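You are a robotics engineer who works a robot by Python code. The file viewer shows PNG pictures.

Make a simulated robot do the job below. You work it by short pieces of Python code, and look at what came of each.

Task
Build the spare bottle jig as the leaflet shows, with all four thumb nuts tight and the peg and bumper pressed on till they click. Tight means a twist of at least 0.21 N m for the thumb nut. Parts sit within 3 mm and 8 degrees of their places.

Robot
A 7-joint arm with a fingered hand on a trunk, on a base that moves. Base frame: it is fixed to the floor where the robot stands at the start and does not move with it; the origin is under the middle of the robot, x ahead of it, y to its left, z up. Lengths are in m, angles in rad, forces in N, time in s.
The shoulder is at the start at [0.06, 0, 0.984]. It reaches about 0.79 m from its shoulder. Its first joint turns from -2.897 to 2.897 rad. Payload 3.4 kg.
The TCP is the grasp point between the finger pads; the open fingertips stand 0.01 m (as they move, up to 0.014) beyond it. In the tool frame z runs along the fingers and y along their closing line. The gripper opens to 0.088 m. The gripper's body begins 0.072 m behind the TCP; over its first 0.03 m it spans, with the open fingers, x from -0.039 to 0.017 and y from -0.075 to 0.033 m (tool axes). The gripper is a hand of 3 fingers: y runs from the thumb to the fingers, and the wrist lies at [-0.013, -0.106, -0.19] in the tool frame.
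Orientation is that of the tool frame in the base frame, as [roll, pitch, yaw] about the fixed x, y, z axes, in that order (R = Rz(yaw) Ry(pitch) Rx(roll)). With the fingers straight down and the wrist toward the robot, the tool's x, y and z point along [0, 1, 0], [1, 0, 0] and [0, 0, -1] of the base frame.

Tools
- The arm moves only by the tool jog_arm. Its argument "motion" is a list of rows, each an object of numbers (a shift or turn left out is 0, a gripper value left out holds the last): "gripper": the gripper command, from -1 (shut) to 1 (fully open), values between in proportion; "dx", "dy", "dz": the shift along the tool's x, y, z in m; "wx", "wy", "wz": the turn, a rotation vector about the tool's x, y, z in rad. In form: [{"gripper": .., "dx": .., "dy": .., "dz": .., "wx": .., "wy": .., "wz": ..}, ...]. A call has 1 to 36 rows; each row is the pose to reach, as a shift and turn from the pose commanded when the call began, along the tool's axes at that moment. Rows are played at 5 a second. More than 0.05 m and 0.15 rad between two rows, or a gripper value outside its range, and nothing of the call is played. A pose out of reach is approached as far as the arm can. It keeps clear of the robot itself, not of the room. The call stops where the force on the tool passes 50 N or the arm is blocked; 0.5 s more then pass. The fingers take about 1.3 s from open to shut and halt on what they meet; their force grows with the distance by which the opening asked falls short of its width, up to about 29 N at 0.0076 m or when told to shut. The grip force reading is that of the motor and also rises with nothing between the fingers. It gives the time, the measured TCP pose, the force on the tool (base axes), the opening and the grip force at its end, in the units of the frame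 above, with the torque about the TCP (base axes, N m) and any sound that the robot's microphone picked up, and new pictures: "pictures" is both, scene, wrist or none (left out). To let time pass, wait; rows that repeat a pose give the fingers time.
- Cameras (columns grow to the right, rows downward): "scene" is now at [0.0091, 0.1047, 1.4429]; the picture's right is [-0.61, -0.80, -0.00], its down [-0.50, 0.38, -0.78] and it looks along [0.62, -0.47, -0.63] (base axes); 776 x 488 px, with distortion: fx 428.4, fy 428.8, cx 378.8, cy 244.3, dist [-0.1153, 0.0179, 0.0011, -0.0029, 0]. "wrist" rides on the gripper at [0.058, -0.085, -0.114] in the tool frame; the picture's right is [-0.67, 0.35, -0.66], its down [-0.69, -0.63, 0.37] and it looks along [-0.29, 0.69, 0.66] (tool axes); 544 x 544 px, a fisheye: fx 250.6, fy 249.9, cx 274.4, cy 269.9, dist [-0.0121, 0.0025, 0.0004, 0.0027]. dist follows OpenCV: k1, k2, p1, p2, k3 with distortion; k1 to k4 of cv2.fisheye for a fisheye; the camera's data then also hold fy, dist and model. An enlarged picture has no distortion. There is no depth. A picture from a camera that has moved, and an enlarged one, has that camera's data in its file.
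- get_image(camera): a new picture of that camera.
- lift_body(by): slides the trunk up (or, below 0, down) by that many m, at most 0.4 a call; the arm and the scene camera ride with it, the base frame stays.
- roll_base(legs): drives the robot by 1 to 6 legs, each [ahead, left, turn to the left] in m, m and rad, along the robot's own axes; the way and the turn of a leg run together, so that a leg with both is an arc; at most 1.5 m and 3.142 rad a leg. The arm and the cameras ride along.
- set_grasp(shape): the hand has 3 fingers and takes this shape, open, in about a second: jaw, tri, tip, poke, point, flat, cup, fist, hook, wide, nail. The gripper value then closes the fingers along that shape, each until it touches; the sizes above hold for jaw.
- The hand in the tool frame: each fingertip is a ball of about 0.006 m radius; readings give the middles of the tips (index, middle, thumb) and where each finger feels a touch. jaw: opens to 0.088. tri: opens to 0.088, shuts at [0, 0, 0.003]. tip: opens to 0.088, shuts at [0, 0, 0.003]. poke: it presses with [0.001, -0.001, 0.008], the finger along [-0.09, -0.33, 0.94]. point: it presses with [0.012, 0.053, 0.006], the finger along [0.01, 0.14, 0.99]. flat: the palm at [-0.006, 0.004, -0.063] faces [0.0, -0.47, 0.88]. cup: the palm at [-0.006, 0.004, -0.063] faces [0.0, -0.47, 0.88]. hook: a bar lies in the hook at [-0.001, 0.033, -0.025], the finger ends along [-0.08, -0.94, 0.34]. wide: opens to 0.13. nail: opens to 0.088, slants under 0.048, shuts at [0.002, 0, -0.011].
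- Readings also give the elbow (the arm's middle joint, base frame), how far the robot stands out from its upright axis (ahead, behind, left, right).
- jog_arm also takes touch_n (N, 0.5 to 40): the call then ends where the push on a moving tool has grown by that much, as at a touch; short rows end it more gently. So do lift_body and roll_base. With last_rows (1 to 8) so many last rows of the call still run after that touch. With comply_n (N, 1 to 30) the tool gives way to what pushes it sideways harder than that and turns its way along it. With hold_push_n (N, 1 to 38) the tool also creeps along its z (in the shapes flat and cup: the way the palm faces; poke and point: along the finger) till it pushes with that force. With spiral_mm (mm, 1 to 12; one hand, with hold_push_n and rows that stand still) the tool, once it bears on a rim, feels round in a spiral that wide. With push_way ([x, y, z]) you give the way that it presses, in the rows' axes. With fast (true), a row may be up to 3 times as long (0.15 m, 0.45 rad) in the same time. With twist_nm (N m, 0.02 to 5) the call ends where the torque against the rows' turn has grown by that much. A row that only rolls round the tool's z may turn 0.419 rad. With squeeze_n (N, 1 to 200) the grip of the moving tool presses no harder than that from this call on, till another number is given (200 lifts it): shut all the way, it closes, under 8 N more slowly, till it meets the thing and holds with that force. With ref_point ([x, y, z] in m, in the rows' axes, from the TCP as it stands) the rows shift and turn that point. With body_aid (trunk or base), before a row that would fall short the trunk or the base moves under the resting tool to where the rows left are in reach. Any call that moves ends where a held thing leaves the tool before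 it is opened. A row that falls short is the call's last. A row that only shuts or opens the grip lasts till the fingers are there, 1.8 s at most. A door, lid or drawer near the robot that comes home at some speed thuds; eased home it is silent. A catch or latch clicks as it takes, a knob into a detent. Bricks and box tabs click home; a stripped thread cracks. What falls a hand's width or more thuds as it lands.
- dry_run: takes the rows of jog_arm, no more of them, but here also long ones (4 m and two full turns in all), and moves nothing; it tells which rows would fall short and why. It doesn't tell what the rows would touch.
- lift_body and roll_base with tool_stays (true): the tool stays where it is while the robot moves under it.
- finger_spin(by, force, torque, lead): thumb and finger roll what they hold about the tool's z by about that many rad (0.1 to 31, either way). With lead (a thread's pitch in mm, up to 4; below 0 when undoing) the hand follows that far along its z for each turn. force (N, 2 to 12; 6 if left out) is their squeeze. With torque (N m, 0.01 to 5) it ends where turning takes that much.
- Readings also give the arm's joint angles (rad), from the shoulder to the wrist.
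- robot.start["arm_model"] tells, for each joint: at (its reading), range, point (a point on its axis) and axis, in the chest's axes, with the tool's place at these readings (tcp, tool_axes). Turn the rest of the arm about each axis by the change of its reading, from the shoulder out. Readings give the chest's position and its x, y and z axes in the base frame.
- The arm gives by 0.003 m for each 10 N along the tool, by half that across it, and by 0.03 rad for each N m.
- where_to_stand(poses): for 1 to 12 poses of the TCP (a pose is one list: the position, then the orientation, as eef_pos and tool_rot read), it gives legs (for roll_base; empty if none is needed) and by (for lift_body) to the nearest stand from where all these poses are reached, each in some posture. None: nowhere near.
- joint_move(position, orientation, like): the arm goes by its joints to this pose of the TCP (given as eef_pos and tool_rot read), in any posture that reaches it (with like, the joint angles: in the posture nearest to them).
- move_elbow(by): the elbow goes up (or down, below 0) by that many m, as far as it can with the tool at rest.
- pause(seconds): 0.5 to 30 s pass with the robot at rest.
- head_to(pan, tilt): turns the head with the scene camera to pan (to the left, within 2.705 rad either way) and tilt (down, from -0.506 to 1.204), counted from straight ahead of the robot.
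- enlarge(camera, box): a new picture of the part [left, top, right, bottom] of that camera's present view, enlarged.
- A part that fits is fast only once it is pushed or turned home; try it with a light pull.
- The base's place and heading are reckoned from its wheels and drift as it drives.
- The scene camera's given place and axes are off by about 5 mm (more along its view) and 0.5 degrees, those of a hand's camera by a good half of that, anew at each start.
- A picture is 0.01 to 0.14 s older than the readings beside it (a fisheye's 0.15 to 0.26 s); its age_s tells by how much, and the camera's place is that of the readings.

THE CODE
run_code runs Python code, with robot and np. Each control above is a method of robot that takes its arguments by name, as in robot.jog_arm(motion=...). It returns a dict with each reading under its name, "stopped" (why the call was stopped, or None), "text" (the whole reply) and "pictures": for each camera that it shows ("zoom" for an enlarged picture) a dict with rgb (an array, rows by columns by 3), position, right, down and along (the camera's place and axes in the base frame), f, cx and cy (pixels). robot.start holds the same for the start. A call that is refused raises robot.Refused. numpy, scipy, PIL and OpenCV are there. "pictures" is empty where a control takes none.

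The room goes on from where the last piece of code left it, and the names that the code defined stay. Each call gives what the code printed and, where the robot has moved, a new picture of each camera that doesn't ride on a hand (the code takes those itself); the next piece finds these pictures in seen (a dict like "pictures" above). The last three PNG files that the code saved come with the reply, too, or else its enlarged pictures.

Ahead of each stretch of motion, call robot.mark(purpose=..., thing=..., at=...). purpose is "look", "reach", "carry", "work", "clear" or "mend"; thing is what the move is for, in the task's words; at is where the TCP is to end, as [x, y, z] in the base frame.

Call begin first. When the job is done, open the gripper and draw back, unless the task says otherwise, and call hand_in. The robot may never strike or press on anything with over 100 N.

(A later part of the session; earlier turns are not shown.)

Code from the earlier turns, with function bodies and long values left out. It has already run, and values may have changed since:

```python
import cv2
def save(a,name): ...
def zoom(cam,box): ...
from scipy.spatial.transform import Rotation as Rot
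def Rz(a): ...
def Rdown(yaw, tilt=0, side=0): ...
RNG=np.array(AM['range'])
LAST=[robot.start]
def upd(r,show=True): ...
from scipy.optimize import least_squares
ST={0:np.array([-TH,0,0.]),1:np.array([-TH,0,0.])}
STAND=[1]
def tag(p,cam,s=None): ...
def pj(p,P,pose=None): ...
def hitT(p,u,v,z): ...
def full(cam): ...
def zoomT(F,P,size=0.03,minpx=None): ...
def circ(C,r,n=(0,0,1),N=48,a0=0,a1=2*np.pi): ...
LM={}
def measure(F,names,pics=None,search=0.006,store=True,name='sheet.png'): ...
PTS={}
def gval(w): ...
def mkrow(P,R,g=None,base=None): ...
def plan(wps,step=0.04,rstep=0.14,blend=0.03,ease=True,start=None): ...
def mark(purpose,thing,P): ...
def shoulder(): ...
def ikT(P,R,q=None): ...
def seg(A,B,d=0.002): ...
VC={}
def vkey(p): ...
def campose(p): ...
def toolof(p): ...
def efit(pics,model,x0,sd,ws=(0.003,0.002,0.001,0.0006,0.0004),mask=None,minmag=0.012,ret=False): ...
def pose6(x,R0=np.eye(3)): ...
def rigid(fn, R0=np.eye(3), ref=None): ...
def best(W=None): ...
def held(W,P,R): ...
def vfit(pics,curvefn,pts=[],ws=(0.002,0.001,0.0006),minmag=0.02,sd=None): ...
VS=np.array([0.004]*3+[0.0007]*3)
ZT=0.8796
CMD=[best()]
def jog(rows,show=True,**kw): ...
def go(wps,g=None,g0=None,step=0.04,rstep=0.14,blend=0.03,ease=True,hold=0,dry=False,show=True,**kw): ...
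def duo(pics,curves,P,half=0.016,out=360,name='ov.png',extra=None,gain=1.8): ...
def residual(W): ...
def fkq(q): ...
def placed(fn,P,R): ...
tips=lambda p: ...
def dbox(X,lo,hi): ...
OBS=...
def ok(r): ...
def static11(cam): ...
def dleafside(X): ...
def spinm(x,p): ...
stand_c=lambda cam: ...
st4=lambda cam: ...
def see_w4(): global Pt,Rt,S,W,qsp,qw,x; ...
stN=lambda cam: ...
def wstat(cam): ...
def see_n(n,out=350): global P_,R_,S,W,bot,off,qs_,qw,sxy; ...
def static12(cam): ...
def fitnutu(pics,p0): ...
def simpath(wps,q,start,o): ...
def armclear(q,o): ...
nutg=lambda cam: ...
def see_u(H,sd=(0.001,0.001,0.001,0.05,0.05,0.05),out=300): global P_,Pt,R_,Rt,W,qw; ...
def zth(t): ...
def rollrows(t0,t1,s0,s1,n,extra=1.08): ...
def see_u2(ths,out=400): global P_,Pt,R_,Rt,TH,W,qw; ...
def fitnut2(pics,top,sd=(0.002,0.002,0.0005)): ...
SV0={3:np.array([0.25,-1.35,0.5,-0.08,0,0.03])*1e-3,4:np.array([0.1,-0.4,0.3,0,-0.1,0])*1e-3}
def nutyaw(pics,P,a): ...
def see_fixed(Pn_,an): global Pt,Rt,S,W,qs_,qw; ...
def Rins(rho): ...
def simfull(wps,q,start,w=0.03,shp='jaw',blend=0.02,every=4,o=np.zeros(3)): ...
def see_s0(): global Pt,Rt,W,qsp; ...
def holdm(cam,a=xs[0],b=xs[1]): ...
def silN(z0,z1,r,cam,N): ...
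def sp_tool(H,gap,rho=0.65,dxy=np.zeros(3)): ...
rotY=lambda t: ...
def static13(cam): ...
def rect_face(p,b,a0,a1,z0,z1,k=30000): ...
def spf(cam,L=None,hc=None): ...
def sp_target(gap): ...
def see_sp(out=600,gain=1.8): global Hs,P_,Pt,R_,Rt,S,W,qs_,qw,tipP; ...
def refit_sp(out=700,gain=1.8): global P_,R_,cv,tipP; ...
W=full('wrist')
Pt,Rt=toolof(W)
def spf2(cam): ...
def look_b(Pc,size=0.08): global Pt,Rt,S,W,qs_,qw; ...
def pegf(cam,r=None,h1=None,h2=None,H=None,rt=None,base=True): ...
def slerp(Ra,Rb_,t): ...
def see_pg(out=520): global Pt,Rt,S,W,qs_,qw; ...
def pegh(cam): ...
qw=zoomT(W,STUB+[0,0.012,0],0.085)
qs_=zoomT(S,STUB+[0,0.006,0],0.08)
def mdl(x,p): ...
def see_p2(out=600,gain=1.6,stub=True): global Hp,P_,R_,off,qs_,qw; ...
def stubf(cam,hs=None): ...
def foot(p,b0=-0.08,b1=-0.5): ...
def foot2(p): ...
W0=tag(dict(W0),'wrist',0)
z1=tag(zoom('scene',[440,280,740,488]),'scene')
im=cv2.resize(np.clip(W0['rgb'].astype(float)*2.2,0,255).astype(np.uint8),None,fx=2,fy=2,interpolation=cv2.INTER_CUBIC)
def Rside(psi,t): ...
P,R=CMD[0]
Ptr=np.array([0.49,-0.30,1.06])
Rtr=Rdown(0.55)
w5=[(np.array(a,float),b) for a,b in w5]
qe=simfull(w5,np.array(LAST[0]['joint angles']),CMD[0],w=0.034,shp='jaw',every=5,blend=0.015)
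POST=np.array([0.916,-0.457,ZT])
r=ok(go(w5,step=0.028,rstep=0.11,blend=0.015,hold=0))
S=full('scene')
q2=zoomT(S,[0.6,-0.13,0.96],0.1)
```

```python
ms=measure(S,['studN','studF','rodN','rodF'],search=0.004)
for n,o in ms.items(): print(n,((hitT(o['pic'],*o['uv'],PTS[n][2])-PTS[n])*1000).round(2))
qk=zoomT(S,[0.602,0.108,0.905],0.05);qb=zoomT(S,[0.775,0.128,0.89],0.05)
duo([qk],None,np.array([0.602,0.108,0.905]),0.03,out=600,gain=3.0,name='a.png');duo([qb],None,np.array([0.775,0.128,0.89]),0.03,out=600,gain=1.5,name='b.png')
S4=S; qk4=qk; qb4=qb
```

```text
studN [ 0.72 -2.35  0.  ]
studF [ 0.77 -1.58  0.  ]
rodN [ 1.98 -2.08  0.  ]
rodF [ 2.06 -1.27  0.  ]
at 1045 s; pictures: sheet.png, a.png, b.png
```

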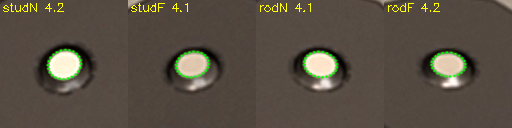

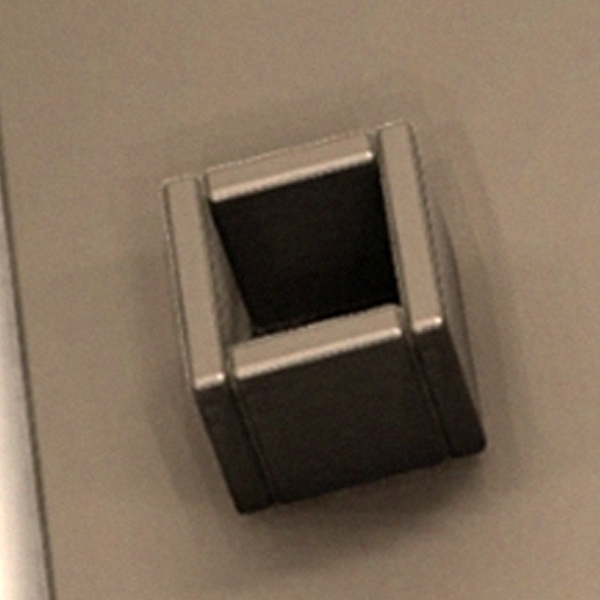

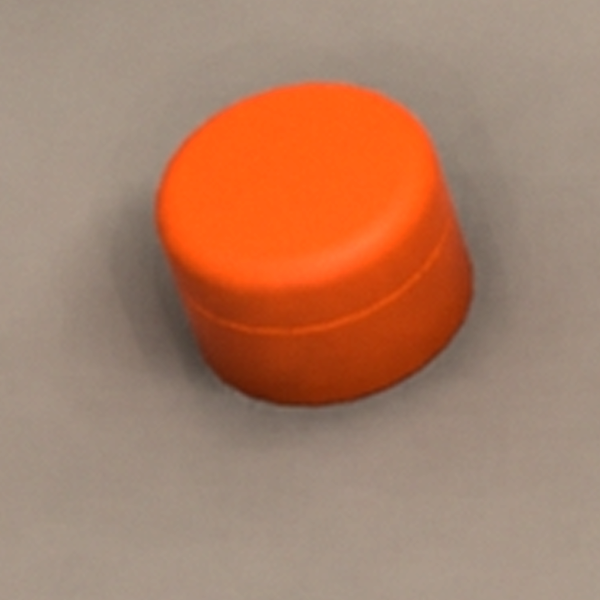

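```python
import glob,os
fs=sorted(glob.glob('*scene*.png'),key=os.path.getmtime);print(len(fs),fs[-40:])
```

```text
0 []
at 1045 s; pictures: none, as the robot has not moved
```

```python
c_=[(k,v['cam'],v['stand'],v['rgb'].shape,round(v['f'])) for k,v in list(globals().items()) if isinstance(v,dict) and 'rgb' in v and 'cam' in v and v['cam']=='scene' and v['stand']>=3]
print(c_)
print(LM.keys(),PTS)
```

```text
[('q2', 'scene', 4, (487, 776, 3), 2547), ('q3', 'scene', 3, (487, 776, 3), 2475), ('qb', 'scene', 4, (487, 776, 3), 2484), ('S', 'scene', 4, (488, 776, 3), 428), ('qs_', 'scene', 4, (487, 776, 3), 2547), ('qn', 'scene', 3, (487, 776, 3), 2424), ('q4', 'scene', 3, (487, 776, 3), 1947), ('q5', 'scene', 3, (487, 776, 3), 2481), ('qp', 'scene', 4, (487, 776, 3), 2561), ('qss', 'scene', 3, (487, 776, 3), 2461), ('qp_', 'scene', 3, (487, 776, 3), 2534), ('qs2', 'scene', 4, (487, 776, 3), 2550), ('z1', 'scene', 4, (487, 776, 3), 860), ('qk', 'scene', 4, (487, 776, 3), 2461), ('S4', 'scene', 4, (488, 776, 3), 428), ('qk4', 'scene', 4, (487, 776, 3), 2461), ('qb4', 'scene', 4, (487, 776, 3), 2484)]
dict_keys(['wash1', 'wash2', 'nut1', 'nut2', 'redL', 'redR', 'crL', 'crR', 'blueF', 'blueN', 'blkN', 'blkF', 'nut3', 'spL', 'nut4', 'wash3', 'bear', 'spR', 'studN', 'studF', 'rodN', 'rodF', 'studNb', 'studFb', 'nut2u', 'stub']) {'bear': array([ 0.4812, -0.2018,  0.8904]), 'blkF': array([0.7039, 0.269 , 0.8981]), 'blkN': array([0.6143, 0.2756, 0.8981]), 'blueF': array([0.7482, 0.2058, 0.9041]), 'blueN': array([0.6591, 0.2165, 0.9041]), 'crL': array([0.7965, 0.0601, 0.8924]), 'crR': array([ 0.8465, -0.0533,  0.8924]), 'nut1': array([0.9358, 0.3343, 0.8924]), 'nut2': array([0.9594, 0.0654, 0.8925]), 'nut3': array([0.5467, 0.321 , 0.8925]), 'nut4': array([0.4822, 0.0607, 0.8925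]), 'redL': array([0.8054, 0.3978, 0.8824]), 'redR': array([0.8054, 0.2738, 0.8824]), 'spL': array([0.5118, 0.2498, 0.9273]), 'spR': array([ 0.4834, -0.154 ,  0.9273]), 'rodF': array([ 0.6467, -0.1501,  0.9991]), 'rodN': array([ 0.5568, -0.1498,  0.9991]), 'studF': array([0.6639, 0.0203, 0.9225]), 'studFb': array([0.6634, 0.0207, 0.8899]), 'studN': array([0.54  , 0.0204, 0.9225]), 'studNb': array([0.5398, 0.0207, 0.8899]), 'nut2u': array([0.8726, 0.0858, 0.8935]), 'stub': array([ 0.5409, -0.4389,  0.9399])}
at 1045 s; pictures: none, as the robot has not moved
```

```python
mark('reach','post',POST+[0,0,0.06])
r=upd(robot.roll_base(legs=[[-0.008,-0.40,0]]));print(r['stopped'],r['robot x, y, heading'])
STAND[0]=5;ST[5]=ST[4].copy();CMD[0]=best();SV0[5]=SV0[4].copy()
S=full('scene');print(shoulder())
qo=zoomT(S,POST+[0,0,0.04],0.14);save(qo['rgb']*1.5,'a.png')
```

```text
stopped: None | time_s=1047.9 eef_pos=[0.306, -0.8047, 1.0595] tool_rot=[3.139, -0.002, 1.88] force=[0.7, 0.2, -0.4] torque=[0.01, 0.0, -0.02] grip_width=0.0339 gripper_force=0.1
None [0.0488, -0.5194, -0.231]
[ 0.2301 -0.4917  1.0556]
at 1048 s; pictures: scene, a.png
```

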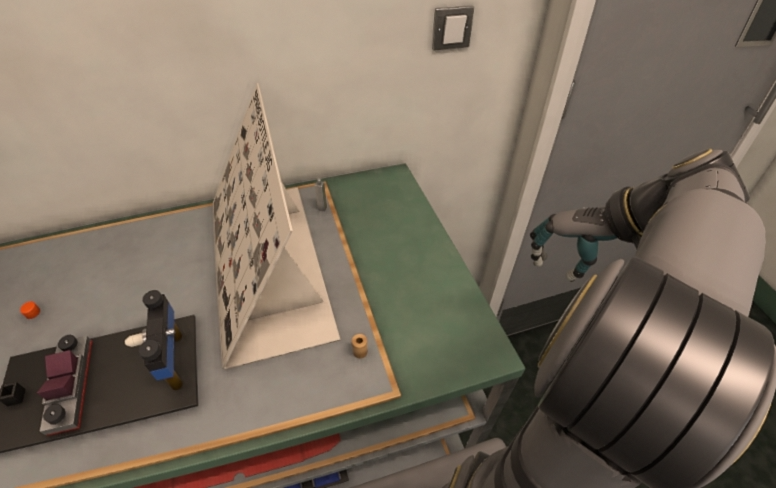

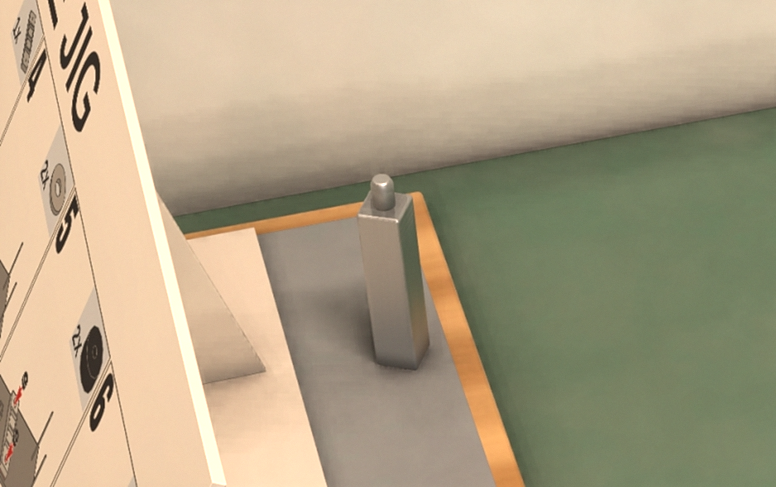

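```python
ms=measure(S,['studN','studF','rodN','rodF'],search=0.012)
for n,o in ms.items(): print(n,((hitT(o['pic'],*o['uv'],PTS[n][2])-PTS[n])*1000).round(2),o['r'],o['score'])
qo=zoomT(S,POST+[0,0,0.04],0.1)
c=pj(qo,POST+[0,0,0.04]);print(c)
im=cv2.resize(np.clip(qo['rgb'][100:400,270:500].astype(float)*1.6,0,255).astype(np.uint8),None,fx=3,fy=3,interpolation=cv2.INTER_CUBIC);save(im,'a.png')
```

```text
studN [ 0.1  -3.73  0.  ] 0.0020249397905799343 0.4732320021016802
studF [-0.03 -2.91  0.  ] 0.002020127989721213 0.3626877868620803
rodN [ 1.43 -3.01  0.  ] 0.0020551354370029955 0.5064467278233632
rodF [ 1.38 -2.19  0.  ] 0.002044863095282008 0.4771160878663398
[391.5245 246.7388]
at 1048 s; pictures: sheet.png, a.png
```

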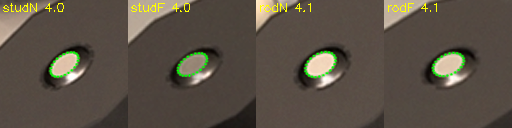

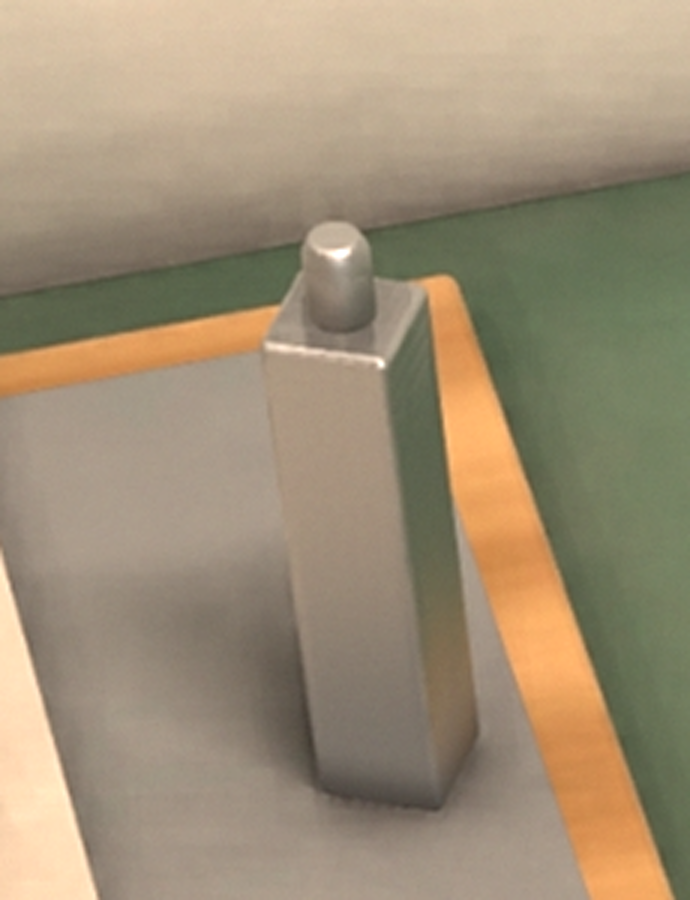

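```python
cvt=lambda x,y:(270+x/3-0.33,100+y/3-0.33)
B=[hitT(qo,*cvt(*c),ZT) for c in((320,790),(440,808),(478,738))];print(B)
e=B[2]-B[1];psi0=np.arctan2(e[1],e[0]);print(psi0,np.linalg.norm(e),np.linalg.norm(B[1]-B[0]))
PO=dict(w=0.016,H=0.08,rp=0.004,hp=0.012)
def boxN(w,z0,z1,cam,N=24,m=0.0015):
    lo=np.array([-w/2,-w/2,z0]);hi=np.array([w/2,w/2,z1]);out=[]
    for ax in range(3):
        i,j=[k for k in range(3) if k!=ax]
        for si in (0,1):
            for sj in (0,1):
                vi=cam[i]>0.008 if si else cam[i]<-0.008
                vj=(cam[j]>0.008 if sj else cam[j]<-0.008) if j<2 else (cam[2]>0.08 if sj else cam[2]<0)
                if (vi or vj):
                    A=np.zeros(3);A[i]=(hi if si else lo)[i];A[j]=(hi if sj else lo)[j];B_=A.copy();A[ax]=lo[ax]+m;B_[ax]=hi[ax]-m
                    out.append(np.linspace(A,B_,N*(2 if ax==2 else 1)//2))
    return out
def postf(cam,w=None,H=None,rp=None,hp=None):
    w=w or PO['w'];H=H or PO['H'];rp=rp or PO['rp'];hp=hp or PO['hp']
    return boxN(w,0,H,cam)+silN(H+0.002,H+hp-0.003,rp,cam,8)+[circ([0,0,H+hp],rp-0.0012,N=12)]
c0=(B[0]+B[2])/2
def mdl(x,p):
    R=Rz(x[2]);o=np.r_[x[:2],ZT];return [c@R.T+o for c in postf(Rz(psi0).T@(campose(p)[1]-c0),*x[3:])]
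top=[least_squares(lambda z:pj(qo,np.r_[b[:2],z[0]])-np.array(cvt(*c)),[0.96]).x[0]-ZT for b,c in zip(B,((265,345),(385,362),(428,288)))];print(top)
x=efit([qo],mdl,np.r_[c0[:2],psi0,0.016,np.mean(top),0.004,0.012],[0.001,0.001,0.05,0.001,0.002,0.0005,0.002],ws=(0.0012,0.001,0.0006));print(x)
duo([qo],lambda p:mdl(x,p),np.r_[x[:2],ZT+0.045],0.045,out=800,gain=1.5)
```

```text
[array([ 0.901 , -0.4442,  0.8796]), array([ 0.8934, -0.4576,  0.8796]), array([ 0.9049, -0.4648,  0.8796])]
-0.562358633912878 0.013497850305537924 0.015403686915044183
[np.float64(0.06861534878031061), np.float64(0.06886302583091175), np.float64(0.06949472734087925)]
  efit n 170 inl 157 sd [0.18 0.05 7.75 0.09 0.18 0.1  0.26]
[ 0.9029 -0.4546 -0.5192  0.0156  0.0691  0.0042  0.0114]
at 1048 s; pictures: ov.png
```

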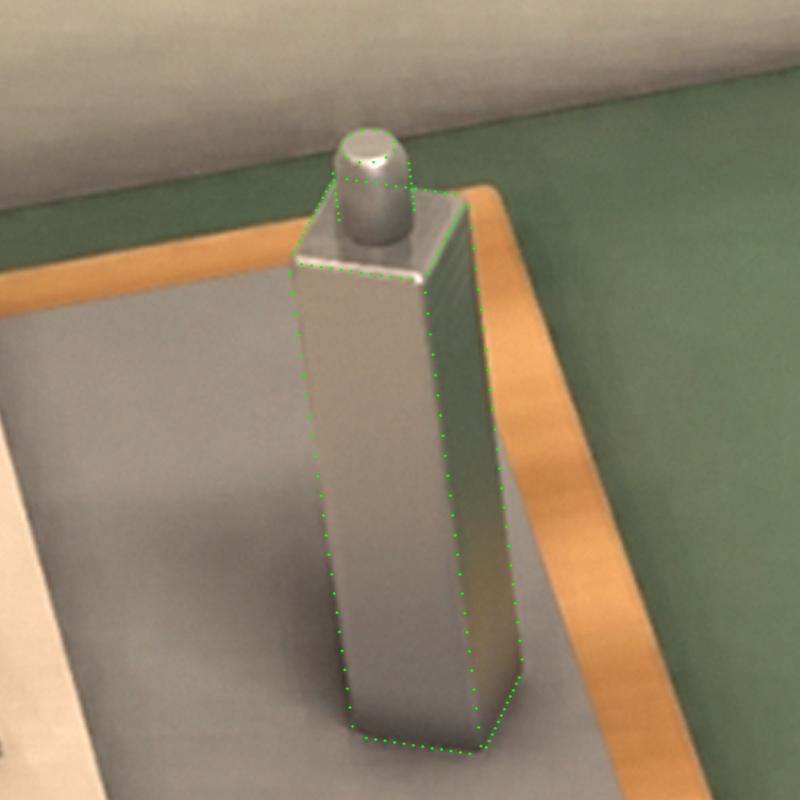

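```python
PO.update(w=0.0157,H=0.0691,rp=0.0041,hp=0.0114);POST=np.r_[x[:2],ZT];PSI=x[2]
ql=tag(zoom('scene',[200,70,420,380]),'scene');im=np.clip(ql['rgb'].astype(float)*1.5,0,255).astype(np.uint8).copy();print(im.shape)
for C,col in ((seg([0.571,-0.37,1.143],[0.987,-0.37,1.143],0.01),(0,255,0)),(seg([0.571,-0.37,1.143],[0.571,-0.221,0.885],0.01),(0,255,0)),(seg([0.655,-0.403,0.883],[0.655,-0.36,1.13],0.01),(255,0,0)),(seg([0.9,-0.403,0.883],[0.9,-0.36,1.13],0.01),(255,0,0))):
    for c in C:
        q=pj(ql,c);cv2.circle(im,(int(q[0]),int(q[1])),1,col,-1)
save(cv2.resize(im,None,fx=1.6,fy=1.6),'a.png')
```

```text
(487, 776, 3)
at 1048 s; pictures: a.png
```

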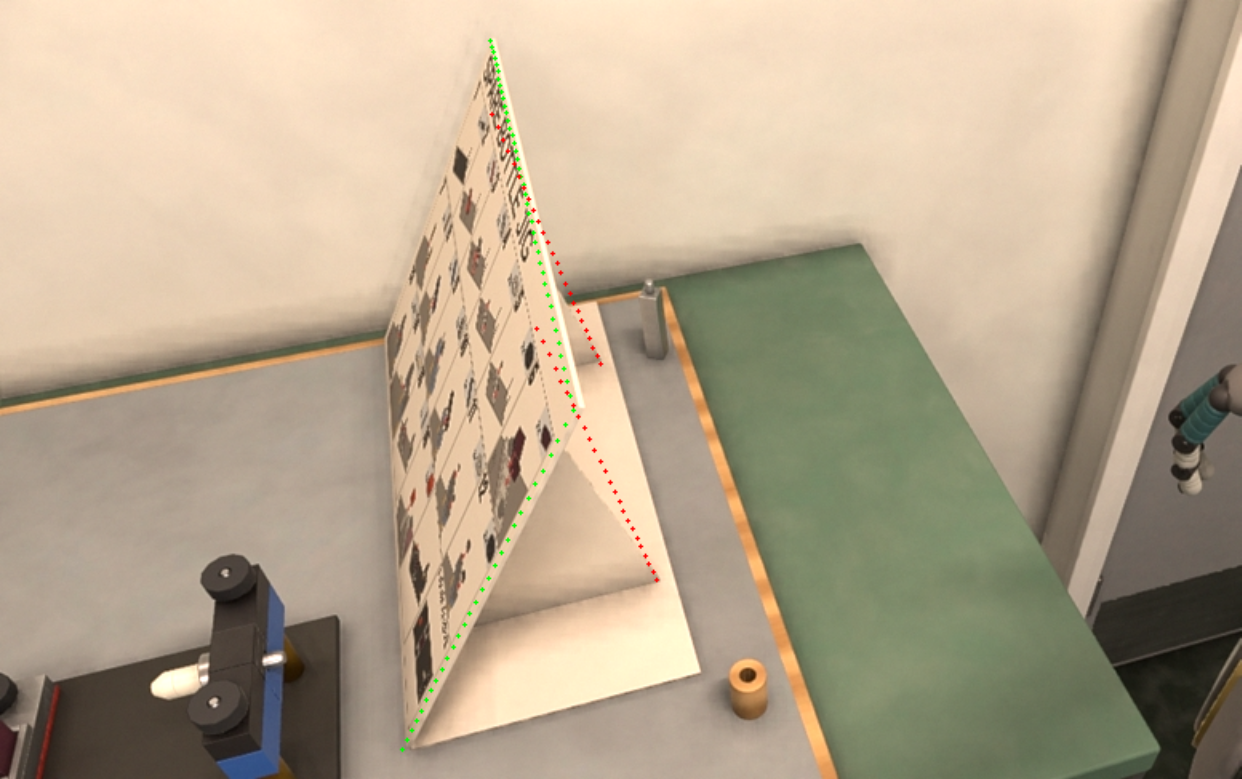

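```python
def dstrut(X):
    n=np.array([-0.96,0.28]);d=(X[:,1]+0.403)*n[0]+(X[:,2]-0.883)*n[1]
    return np.min([np.hypot(np.maximum(np.abs(X[:,0]-a0)-0.004,0),np.maximum(d,0)) for a0 in(0.655,0.90)],0)+1.0*(dleafside(X)>=0)
OBS['strut']=dstrut
OBS['wall']=lambda X:1.01-X[:,0]
OBS['post']=lambda X:dbox((X-POST)@Rz(PSI),[-0.008,-0.008,0],[0.008,0.008,0.081])
P,R=CMD[0];print(P)
q=np.array(LAST[0]['joint angles'])
for t in (0.7,0.8,0.9):
    Rg=Rside(PSI,t);Pg=POST+[0,0,0.054]-Rg@np.array([-0.0015,0,0.003])
    w6=[(np.array([0.64,-0.60,1.07]),slerp(R,Rg,0.5)),(Pg-0.12*Rg[:,2]-0.02*Rg[:,1],Rg),(Pg-0.05*Rg[:,2],Rg),(Pg,Rg)]
    print(t);qe=simfull(w6,q,CMD[0],w=0.04,shp='jaw',every=6 if t==0.8 else 0)
```

```text
[ 0.4852 -0.7097  1.0597]
0.7
err 0.0002 margin [2.11 1.18 1.97 0.54 1.68 0.75 0.42] {'arm': (34, '', 22), 'leaf': (19, 'body', 22), 'strut': (10, 'index', 28), 'post': (11, 'thumb', 28)}
0.8
   0 [ 0.501 -0.698  1.061] [ 0.75 -0.05 -0.23  1.95  0.68  1.26 -1.77] 0.0 [ 0.24 -0.51  1.32]
   6 [ 0.596 -0.631  1.067] [ 0.59 -0.09 -0.05  2.    0.77  0.96 -1.81] 0.0 [ 0.24 -0.5   1.32]
   12 [ 0.684 -0.557  1.058] [ 0.43  0.01  0.11  1.95  0.84  0.63 -1.88] 0.0 [ 0.27 -0.5   1.32]
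   18 [ 0.767 -0.478  1.035] [ 0.26  0.25  0.23  1.8   0.79  0.32 -1.92] 0.0001 [ 0.32 -0.51  1.3 ]
   24 [ 0.85  -0.433  0.99 ] [ 0.11  0.59  0.22  1.49  0.68  0.18 -1.92] 0.0 [ 0.4  -0.5   1.25]
   28 [ 0.9   -0.453  0.935] [ 0.13  0.88  0.23  1.2   0.66  0.2  -1.98] 0.0001 [ 0.45 -0.51  1.2 ]
err 0.0001 margin [2.11 1.18 2.33 0.57 2.02 0.75 1.02] {'arm': (44, '', 23), 'leaf': (20, 'body', 22), 'strut': (12, 'index', 27), 'post': (11, 'index', 28)}
0.9
err 0.0001 margin [2.11 1.14 2.34 0.59 2.08 0.74 1.21] {'arm': (56, '', 24), 'leaf': (21, 'body', 22), 'strut': (13, 'index', 27), 'post': (11, 'index', 28)}
at 1048 s; pictures: none, as the robot has not moved
```

```python
Rg=Rside(PSI,0.8);Pg=POST+[0,0,0.053]-Rg@np.array([-0.0015,0,0.003])
w6=[(np.array([0.65,-0.61,1.06]),slerp(R,Rg,0.55)),(Pg-0.10*Rg[:,2]-0.05*Rg[:,1],Rg),(Pg-0.058*Rg[:,2]-0.006*Rg[:,1],Rg),(Pg-0.04*Rg[:,2],Rg)]
qe=simfull(w6,q,CMD[0],w=0.038,shp='jaw',every=0)
mark('reach','post',Pg)
r=ok(go(w6,g=gval(0.038),step=0.032,rstep=0.11,blend=0.025,hold=2))
def see_po(out=620):
    global W,S,qw,qs_,Pt,Rt
    W=full('wrist');S=full('scene');VC[vkey(W)]=np.zeros(6);VC[vkey(S)]=SV0[5].copy()
    c=POST+[0,0,0.045];qw=zoomT(W,c,0.11);qs_=zoomT(S,c,0.1)
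    fn=placed(postf,POST,Rz(PSI))
    vfit([qw],fn,ws=(0.004,0.003,0.002,0.001,0.0006),sd=VS*0.4)
    Pt,Rt=toolof(W);print('grip point in tool',Rt.T@(POST+[0,0,0.053]-Pt),'rot',Rot.from_matrix(Rt.T@Rg).as_rotvec(),'res',residual(W))
    duo([qw,qs_],lambda p:fn(campose(p)[1]),c,0.055,out=out,extra=tips,gain=1.5)
see_po()
```

```text
err 0.0002 margin [2.11 1.33 2.3  0.57 1.89 0.75 0.78] {'arm': (54, '', 25), 'strut': (19, 'index', 25), 'post': (20, 'thumb', 25)}
t1052 P [ 0.8751 -0.4396  0.961 ] yaw 1.054 lean [ 0.604 -0.341] err [-0.8 -0.1 -1.7] F [-0.2  0.7 -0.5] M [-0.   -0.04  0.06] w 0.0362 gf 0.2 q [0.06, 0.72, 0.14, 1.36, 0.88, 0.2, -2.1]
    mean force: [-0.03, 0.05, -0.02] | roll: [0.175, -0.873]
  efit n 156 inl 115 sd [1.09 1.05 1.35 0.21 0.21 0.24]
  view corr [-0.9 -0.2  0.2 -0.1  0.1 -0. ] was [0. 0. 0. 0. 0. 0.]
grip point in tool [-0.0046  0.0017  0.0432] rot [-0.0001 -0.0061 -0.001 ] res [-0.0026 -0.0004 -0.0015]
at 1052 s; pictures: scene, ov.png
```

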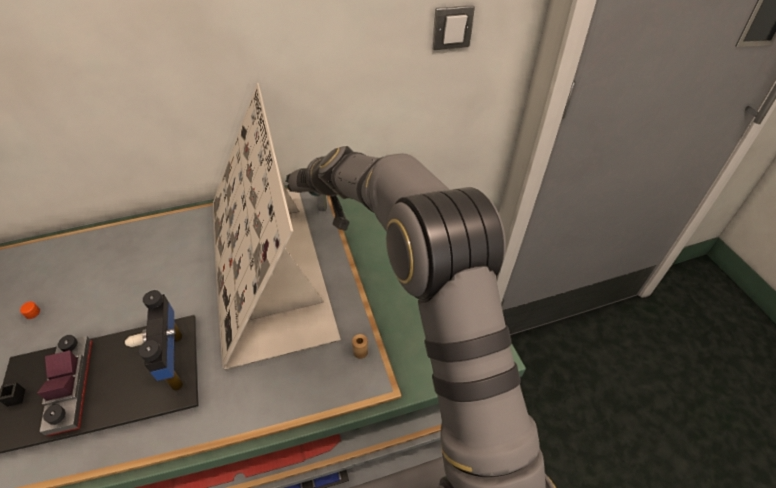

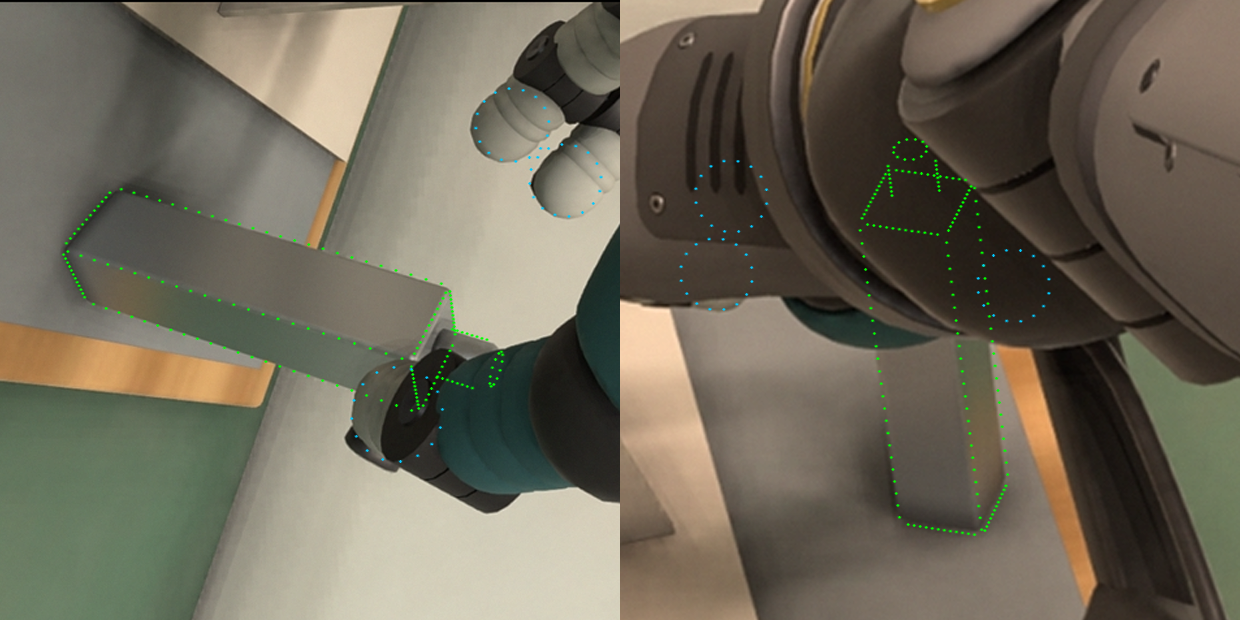

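```python
P,R=CMD[0];d=Rt@np.array([-0.0026,0.0014,0.0398])
r=ok(go([(P+Rt@np.array([-0.0026,0.0014,0.015]),R),(P+d,R)],step=0.008,blend=0.003,ease=False,hold=2,touch_n=3))
see_po();print(r['fingertips'])
```

```text
t1055 P [ 0.9004 -0.4546  0.9352] yaw 1.054 lean [ 0.604 -0.341] err [-1.4 -1.9 -1. ] F [-0.2  0.7  0. ] M [0.01 0.01 0.01] w 0.0362 gf 0.0 q [0.08, 0.87, 0.14, 1.2, 0.86, 0.23, -2.11]
    mean force: [-0.21, -0.05, 0.04] | roll: [0.175, -0.698]
  efit n 133 inl 69 sd [1.19 1.15 1.45 0.2  0.2  0.23]
  view corr [-2.  -4.4  0.2 -0.7  0.3 -0.3] was [0. 0. 0. 0. 0. 0.]
grip point in tool [-0.0011  0.0015  0.0015] rot [-0.0023 -0.0067 -0.0005] res [-0.0011 -0.0019 -0.002 ]
[[0.0044, 0.0253, 0.0032], [-0.009, 0.0249, 0.0032], [-0.001, -0.0262, 0.0038]]
at 1055 s; pictures: scene, ov.png
```

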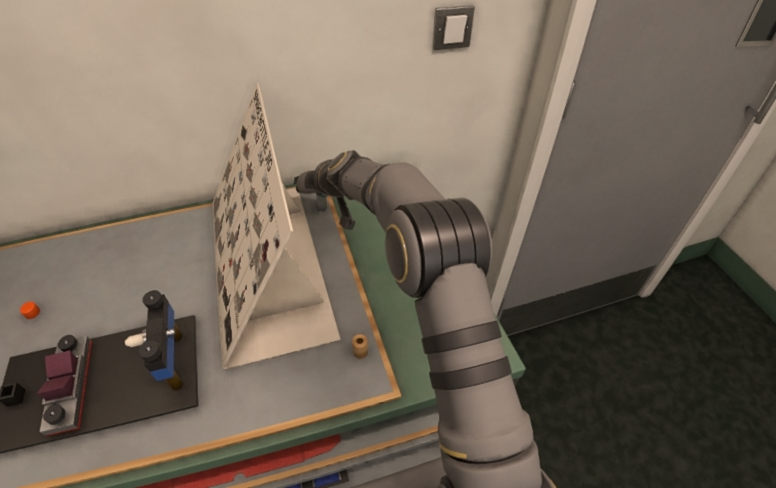

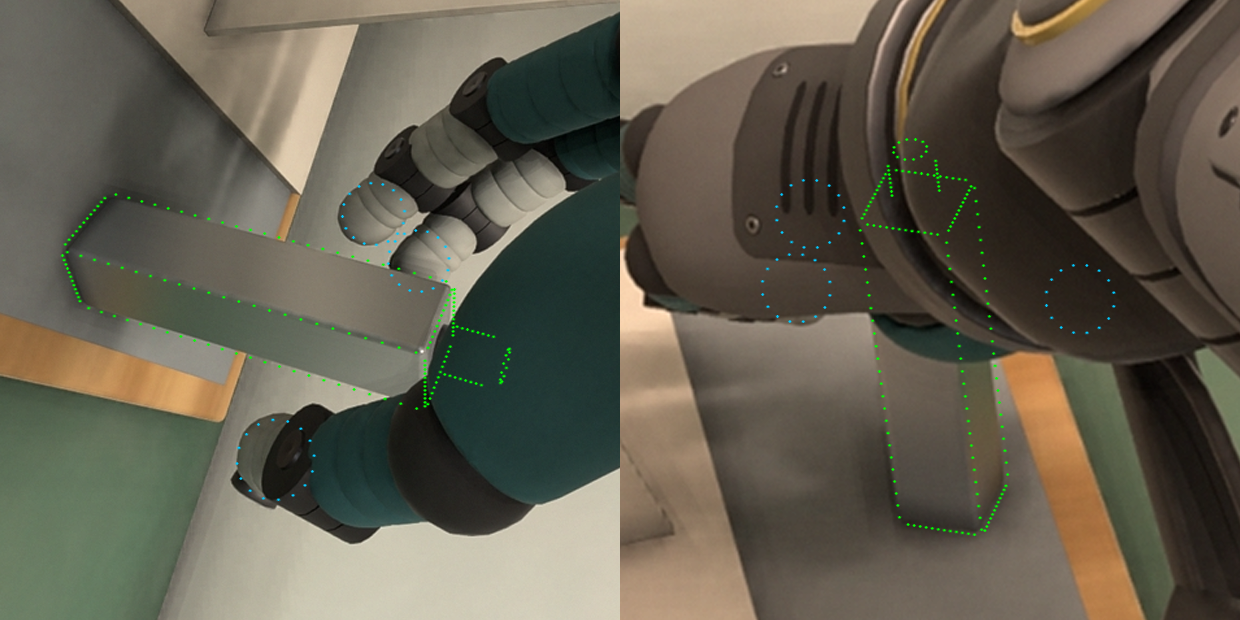

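```python
m=rigid(postf,Rz(PSI));x=efit([qw],m,np.r_[POST,0,0,0],[0.003]*3+[0.004,0.004,0.03],ws=(0.0015,0.001,0.0006));P_,R_=pose6(x,Rz(PSI));g_=Rt.T@(P_+[0,0,0.053]-Pt);print(x,g_)
P,R=CMD[0];d=Rt@np.array([0,0.0016,0])
rows=[mkrow(P+d*k,R,g=gval(w),base=CMD[0]) for k,w in ((0.8,0.032),(1,0.027),(1,0.023))]
r=ok(jog(rows,squeeze_n=13,show=False))
r=ok(jog([dict(gripper=-1.0)]*2,squeeze_n=13));print(r['fingertips'])
see_po()
```

```text
efit n 150 inl 102 sd [ 0.32  0.11  0.15  2.52  3.79 10.34]
[ 0.9043 -0.4543  0.8788 -0.001   0.0009  0.0014] [-0.0013  0.0025  0.0028]
t1058 P [ 0.9015 -0.4518  0.9337] yaw 1.054 lean [ 0.604 -0.341] err [-0.4 -0.  -0.9] F [0.4 0.2 0.2] M [ 0.   -0.01  0.01] w 0.0126 gf 13.1 q [0.07, 0.88, 0.13, 1.19, 0.85, 0.24, -2.1]
    mean force: [-0.13, 0.1, 0.23] | touch: [[0.0052, 0.008, 0.0023], [-0.0095, 0.0077, 0.0025], [-0.0001, -0.008, 0.0023]] | roll: [0.175, -0.698]
[[0.0052, 0.0109, 0.0027], [-0.0099, 0.0118, 0.0028], [0.0003, -0.0113, 0.0022]]
  efit n 126 inl 85 sd [1.18 1.16 1.44 0.2  0.2  0.23]
  view corr [-0.1 -0.8  0.1 -0.2  0.  -0. ] was [0. 0. 0. 0. 0. 0.]
grip point in tool [-0.0014 -0.0009  0.0027] rot [ 0.0008 -0.0051 -0.0014] res [-0.0014 -0.0006 -0.001 ]
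at 1058 s; pictures: scene, ov.png
```

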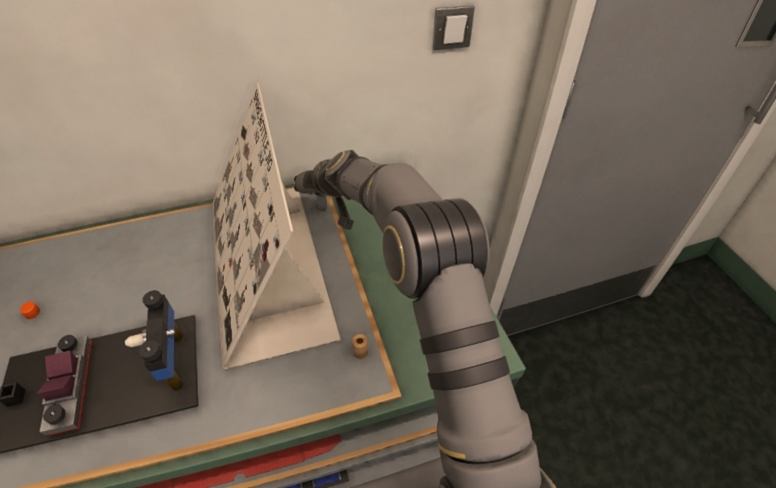

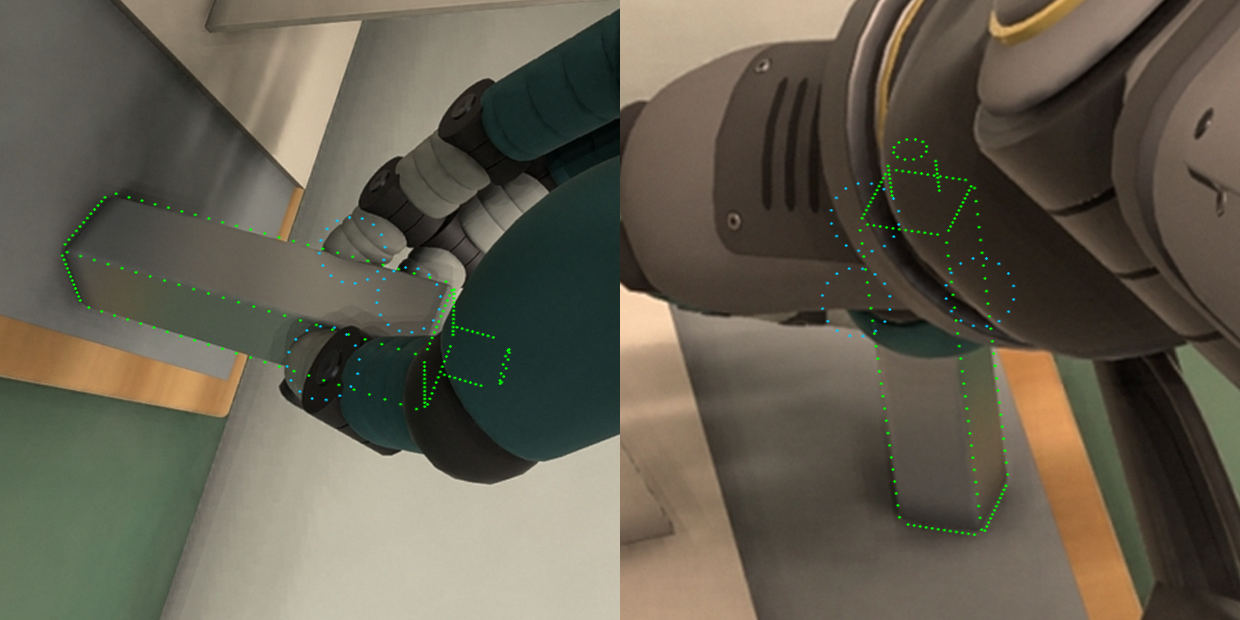

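```python
m=rigid(postf,Rz(PSI));x=efit([qw],m,np.r_[POST,0,0,0],[0.001]*3+[0.01,0.01,0.03],ws=(0.0015,0.001,0.0006));P_,R_=pose6(x,Rz(PSI));Ho=held(W,P_,R_);print(Ho)
OBS.pop('post',None)
SOCK=np.array([0.602,0.108,0.8884]);BUMP=np.array([0.775,0.128,ZT])
OBS['sock']=lambda X:dbox(X,[0.5897,0.0957,0.88],[0.6143,0.1203,0.9135])
OBS['shelf']=lambda X:dbox(X,[0.83,0.18,1.17],[1.02,0.8,1.6])
camS=campose(S)[1]
def segd(A,B,C,D):
    t=np.linspace(0,1,40)[:,None];return np.linalg.norm((A+(B-A)*t)[:,None]-(C+(D-C)*t)[None],axis=2).min()
def los(q,o,X,P,R):
    pts=fkq(q)[2]-o;cam=camS-o
    return round(1000*min(segd(cam,X,pts[1],pts[3])-0.075,segd(cam,X,pts[3],pts[5])-0.06,segd(cam,X,pts[5],P-0.08*R[:,2]-0.02*R[:,1])-0.045))
P,R=CMD[0];q=np.array(LAST[0]['joint angles'])
Rtr=Rside(-0.52,0.8);Ptr=np.array([0.505,-0.775,1.05])
w7=[(P+[0,0,0.018],R),(P+[-0.02,-0.03,0.05],R),(P+[-0.14,-0.15,0.10],R),(Ptr,Rtr)]
qtr=simfull(w7,q,CMD[0],w=0.016,shp='jaw',every=6)
for db in (0.30,0.36,0.42,0.5):
    o=np.array([0,-db,0])
    for psi in (-np.pi/2,0):
        Rk=Rside(psi,0.8);Pk=SOCK+[0,0,0.053+0.035]
        if psi<-1: w8=[(np.array([0.505,-0.2,1.07]),Rside(-0.7,0.8)),(np.array([0.56,0.0,1.07]),Rside(-1.2,0.8)),(Pk+[0,0,0.05],Rk),(Pk,Rk)]
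        else: w8=[(np.array([0.505,-0.2,1.1]),Rside(-0.5,0.8)),(np.array([0.6,0.0,1.08]),Rside(-0.2,0.8)),(Pk+[0,0,0.05],Rk),(Pk,Rk)]
        print(db,round(psi,2),end=' ');qk_=simfull(w8,qtr,(Ptr-o,Rtr),w=0.016,shp='jaw',every=0,o=o);print('    q',qk_.round(2),'los',los(qk_,o,SOCK+[0,0,0.03],Pk,Rk))
```

```text
efit n 147 inl 95 sd [ 0.33  0.14  0.18  3.1   7.86 11.1 ]
(array([ 0.0354, -0.0014,  0.0404]), array([[-0.7162, -0.0141, -0.6977],
       [-0.0264,  0.9996,  0.0069],
       [ 0.6974,  0.0234, -0.7163]]))
   0 [ 0.9   -0.456  0.952] [ 0.06  0.83  0.09  1.2   0.84  0.27 -2.07] 0.0001 [ 0.45 -0.5   1.2 ]
   6 [ 0.833 -0.531  1.005] [ 0.35  0.52  0.24  1.55  0.96  0.35 -2.31] 0.0001 [ 0.38 -0.54  1.26]
   12 [ 0.751 -0.609  1.035] [ 0.65  0.27  0.28  1.81  1.11  0.56 -2.55] 0.0 [ 0.32 -0.54  1.3 ]
   18 [ 0.652 -0.676  1.041] [ 0.86  0.07  0.17  2.02  1.18  0.83 -2.77] 0.0 [ 0.27 -0.53  1.31]
   24 [ 0.554 -0.742  1.047] [ 1.05  0.01 -0.01  2.07  1.1   1.12 -2.92] 0.0 [ 0.25 -0.52  1.31]
   27 [ 0.505 -0.775  1.05 ] [ 1.14  0.04 -0.1   2.03  1.04  1.27 -2.99] 0.0 [ 0.25 -0.53  1.31]
err 0.0001 margin [1.72 1.23 2.28 0.49 1.68 0.74 0.01] {'strut': (30, 'index', 0), 'arm': (67, '', 0)}
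0.3 -1.57 err 0.028 margin [1.39 0.   1.08 0.   1.72 0.61 0.03] {'arm': (88, '', 32)}
    q [ 1.44 -1.47  1.49  1.26  0.6   1.32  0.23] los 49
0.3 0 err 0.0049 margin [1.69 0.47 0.92 0.   0.83 0.76 0.03] {'arm': (140, '', 33)}
    q [ 1.17 -0.66  1.64  2.21  2.03  0.67 -2.71] los -25
0.36 -1.57 err 0.023 margin [1.5  0.   1.1  0.   1.73 0.77 0.03] {'arm': (89, '', 29)}
    q [ 1.34 -1.47  1.46  1.57  0.63  1.16  0.1 ] los 43
0.36 0 err 0.0001 margin [1.74 0.65 1.03 0.03 0.9  0.76 0.  ] {'arm': (140, '', 30)}
    q [ 1.13 -0.3   1.54  2.35  1.96  0.55 -3.  ] los -24
0.42 -1.57 err 0.0166 margin [1.56 0.   1.13 0.   1.72 0.78 0.04] {'arm': (90, '', 26)}
    q [ 1.28 -1.47  1.44  1.82  0.69  1.02 -0.05] los 37
0.42 0 err 0.0001 margin [1.73 0.83 1.24 0.11 1.   0.75 0.  ] {'arm': (141, '', 27)}
    q [ 1.14 -0.4   1.33  2.43  1.87  0.78 -3.  ] los -22
0.5 -1.57 err 0.0066 margin [1.56 0.   1.16 0.   1.69 0.8  0.06] {'arm': (91, '', 22)}
    q [ 1.28 -1.47  1.41  2.08  0.83  0.86 -0.3 ] los 27
0.5 0 err 0.0002 margin [1.61 1.06 1.35 0.09 1.39 0.73 0.  ] {'arm': (141, '', 24)}
    q [-1.25 -0.38 -1.21  2.48  1.25  0.35 -3.  ] los -13
at 1058 s; pictures: none, as the robot has not moved
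```

```python
rng_=np.random.default_rng(0)
def postures(P,R,o,n=40):
    out=[]
    for i in range(n):
        q_=rng_.uniform(RNG[:,0]*0.8,RNG[:,1]*0.8);q_[3]=1.8
        for k in range(3): q_,e=ikT(P+o,R,q_)
        if e<5e-4:
            mg=np.minimum(q_-RNG[:,0],RNG[:,1]-q_).min();E=fkq(q_)[2][3]-o
            out.append((q_,mg,E))
    return out
import time;t0=time.time()
Rk=Rside(-np.pi/2,0.8);Pk=SOCK+[0,0,0.053+0.035]
for db in (0.42,0.52,0.62):
    o=np.array([0,-db,0]);L=[(los(q_,o,SOCK+[0,0,0.03],Pk,Rk),q_,mg,E) for q_,mg,E in postures(Pk,Rk,o) if mg>0.15 and E[2]>1.05 and q_[0]>-0.3]
    print(db)
    for l,q_,mg,E in sorted(L,key=lambda t:t[3][2])[:12]: print('   ',l,q_.round(2),round(mg,2),E.round(2))
print(time.time()-t0)
```

```text
0.42
    37 [ 1.33 -0.87  1.86  1.82 -0.17  0.88  0.56] 0.6 [0.21 0.14 1.22]
    -26 [ 0.1   0.82  1.25  1.82 -1.61  1.78  1.25] 0.22 [ 0.43 -0.06  1.22]
    -29 [ 0.    0.67  1.07  1.82  1.67 -1.64 -1.89] 0.37 [ 0.41 -0.04  1.25]
    -30 [-0.01  0.65  1.04  1.82  1.68 -1.62 -1.9 ] 0.39 [ 0.4  -0.04  1.25]
    -30 [-0.02  0.65  1.03  1.82 -1.45  1.62  1.25] 0.39 [ 0.4  -0.04  1.25]
    -30 [-0.04  0.63  1.    1.82  1.71 -1.6  -1.9 ] 0.41 [ 0.4  -0.03  1.25]
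    -32 [-0.06  0.61  0.97  1.82 -1.42  1.58  1.24] 0.43 [ 0.39 -0.03  1.26]
    2 [ 1.62 -0.54  2.32  1.82  2.45 -1.02 -2.22] 0.25 [0.26 0.08 1.27]
    -37 [-0.18  0.53  0.8   1.82 -1.33  1.49  1.22] 0.52 [ 0.38 -0.02  1.27]
    -37 [-0.18  0.53  0.8   1.82 -1.33  1.49  1.22] 0.52 [ 0.38 -0.02  1.27]
0.52
    25 [ 1.27 -1.31  1.46  2.13  0.67  0.72 -0.23] 0.16 [0.19 0.28 1.13]
    25 [ 1.25 -1.19  1.5   2.13  0.49  0.67 -0.09] 0.28 [0.19 0.27 1.15]
    25 [ 1.25 -1.07  1.54  2.13  0.29  0.63  0.07] 0.4 [0.19 0.26 1.18]
    25 [ 1.25 -1.03  1.56  2.13  0.22  0.62  0.12] 0.43 [0.19 0.25 1.19]
    25 [ 1.25 -0.88  1.62  2.13 -0.07  0.61  0.35] 0.43 [0.2  0.23 1.22]
    -31 [ 0.6   0.84  1.5   2.13  1.41 -1.74 -1.93] 0.27 [ 0.41 -0.05  1.23]
    21 [ 1.32 -0.55  1.8   2.13 -0.62  0.71  0.78] 0.43 [0.23 0.18 1.27]
    8 [ 1.37 -0.47  1.88  2.13 -0.75  0.76  0.87] 0.44 [0.24 0.16 1.28]
    -40 [ 0.42  0.4   1.18  2.13  1.7  -1.35 -1.92] 0.43 [0.35 0.01 1.29]
    -47 [ 0.2   0.27  0.91  2.13 -1.34  1.23  1.19] 0.43 [0.33 0.04 1.3 ]
    -51 [ 0.07  0.24  0.77  2.13 -1.3   1.19  1.18] 0.43 [0.32 0.05 1.3 ]
    -55 [-0.14  0.2   0.53  2.13 -1.26  1.14  1.17] 0.43 [0.31 0.06 1.3 ]
0.62
    15 [ 1.39 -1.23  1.41  2.33  0.94  0.51 -0.68] 0.23 [0.22 0.38 1.15]
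    15 [ 1.39 -1.21  1.41  2.33  0.91  0.5  -0.66] 0.23 [0.22 0.37 1.15]
    15 [ 1.35 -0.96  1.45  2.33  0.39  0.36 -0.24] 0.23 [0.22 0.34 1.21]
    -43 [ 1.1   0.78  1.66  2.33 -1.8   1.52  1.1 ] 0.23 [ 0.35 -0.01  1.24]
    15 [ 1.32 -0.76  1.49  2.33 -0.2   0.35  0.27] 0.23 [0.22 0.31 1.25]
    -43 [ 1.11  0.71  1.65  2.33 -1.77  1.46  1.11] 0.23 [ 0.34 -0.    1.25]
    -47 [ 1.42 -0.06  1.77  2.33  1.82 -0.81 -2.05] 0.23 [0.26 0.16 1.31]
    -55 [ 0.94  0.04  1.31  2.33 -1.39  0.89  1.11] 0.23 [0.27 0.13 1.31]
    -52 [ 0.62  0.02  0.99  2.33 -1.37  0.87  1.11] 0.23 [0.27 0.14 1.31]
    -52 [ 0.27  0.01  0.63  2.33 -1.37  0.86  1.11] 0.23 [0.27 0.14 1.31]
24.117152452468872
at 1058 s; pictures: none, as the robot has not moved
```

```python
Rtr=Rdown(0.55,0,-0.15);Ptr=np.array([0.495,-0.70,1.06])
w7=[(P+[0,0,0.018],R),(P+[-0.02,-0.03,0.05],R),(np.array([0.76,-0.585,1.04]),slerp(R,Rtr,0.25)),(Ptr,Rtr)]
qtr=simfull(w7,q,CMD[0],w=0.016,shp='jaw',every=6)
def partclear(wps,start,H,pts,r):
    worst={}
    for i,(P_1,R_1) in enumerate(plan(wps,0.01,0.04,0.02,False,start=start)):
        X=np.array([P_1+R_1@(H[0]+H[1]@np.array(p)) for p in pts])
        for n,f in OBS.items():
            d=f(X).min()-r
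            if d<0.05 and (n not in worst or d<worst[n][0]): worst[n]=(round(float(d),4),i)
    print(worst)
pp=[[0,0,z] for z in np.linspace(0.008,0.075,8)]
partclear(w7,CMD[0],Ho,pp,0.0113)
db=0.43;o=np.array([0,-db,0])
w8=[(np.array([0.50,-0.22,1.07]),Rdown(0.5,0,-0.18)),(np.array([0.595,-0.11,1.09]),Rdown(0.3,0,-0.35)),(np.array([0.615,0.01,1.07]),Rdown(0.1,0,-0.65)),(Pk+[0,0,0.04],Rk),(Pk,Rk)]
qk_=simfull(w8,qtr,(Ptr-o,Rtr),w=0.016,shp='jaw',every=4,o=o);print('los',los(qk_,o,SOCK+[0,0,0.03],Pk,Rk))
partclear(w8,(Ptr-o,Rtr),Ho,pp,0.0113)
print(Ptr+Rtr@Ho[0])
```

```text
0 [ 0.9   -0.456  0.952] [ 0.06  0.83  0.09  1.2   0.84  0.27 -2.07] 0.0001 [ 0.45 -0.5   1.2 ]
   6 [ 0.832 -0.524  1.007] [ 0.25  0.51  0.13  1.52  0.9   0.38 -2.12] 0.0 [ 0.39 -0.52  1.26]
   12 [ 0.744 -0.592  1.041] [ 0.4   0.24  0.06  1.76  0.92  0.58 -2.08] 0.0 [ 0.32 -0.52  1.3 ]
   18 [ 0.637 -0.638  1.049] [ 0.52 -0.   -0.06  1.97  0.84  0.8  -1.94] 0.0 [ 0.26 -0.51  1.31]
   24 [ 0.531 -0.685  1.057] [ 0.66 -0.14 -0.2   2.05  0.71  1.06 -1.84] 0.0 [ 0.23 -0.49  1.32]
   26 [ 0.495 -0.7    1.06 ] [ 0.72 -0.16 -0.26  2.05  0.66  1.15 -1.82] 0.0 [ 0.22 -0.49  1.32]
err 0.0001 margin [2.15 1.23 2.31 0.51 1.94 0.85 0.88] {'strut': (30, 'index', 0), 'arm': (67, '', 0)}
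{'mat': (0.0078, 0), 'strut': (0.0424, 0)}
   0 [ 0.497 -0.251  1.064] [ 0.7  -0.23 -0.22  2.11  0.65  1.11 -1.75] 0.0 [ 0.21 -0.05  1.32]
   4 [ 0.531 -0.184  1.076] [ 0.66 -0.42  0.01  2.23  0.6   0.9  -1.43] 0.0 [ 0.17 -0.02  1.31]
   8 [ 0.582 -0.125  1.087] [ 0.69 -0.44  0.36  2.2   0.47  0.7  -1.  ] 0.0001 [0.18 0.   1.3 ]
   12 [ 0.605 -0.053  1.08 ] [ 0.92 -0.56  0.88  2.17  0.23  0.6  -0.46] 0.0 [0.18 0.05 1.29]
   16 [0.613 0.022 1.063] [ 1.16 -0.83  1.31  2.03  0.19  0.72 -0.09] 0.0 [0.19 0.12 1.24]
   20 [0.604 0.091 1.025] [ 1.23 -1.05  1.51  1.87  0.23  0.89  0.12] 0.0 [0.19 0.16 1.19]
   23 [0.602 0.108 0.976] [ 1.26 -1.15  1.62  1.85  0.28  0.87  0.22] 0.0 [0.19 0.18 1.16]
err 0.0001 margin [1.6  0.31 0.94 0.33 2.22 0.9  1.25] {'arm': (140, '', 23)}
los 35
{'blue': (0.0281, 11), 'rodN': (0.0306, 12), 'sock': (0.0059, 47), 'plate': (0.031, 47), 'mat': (0.0398, 47)}
[ 0.4787 -0.676   1.0147]
at 1058 s; pictures: none, as the robot has not moved
```

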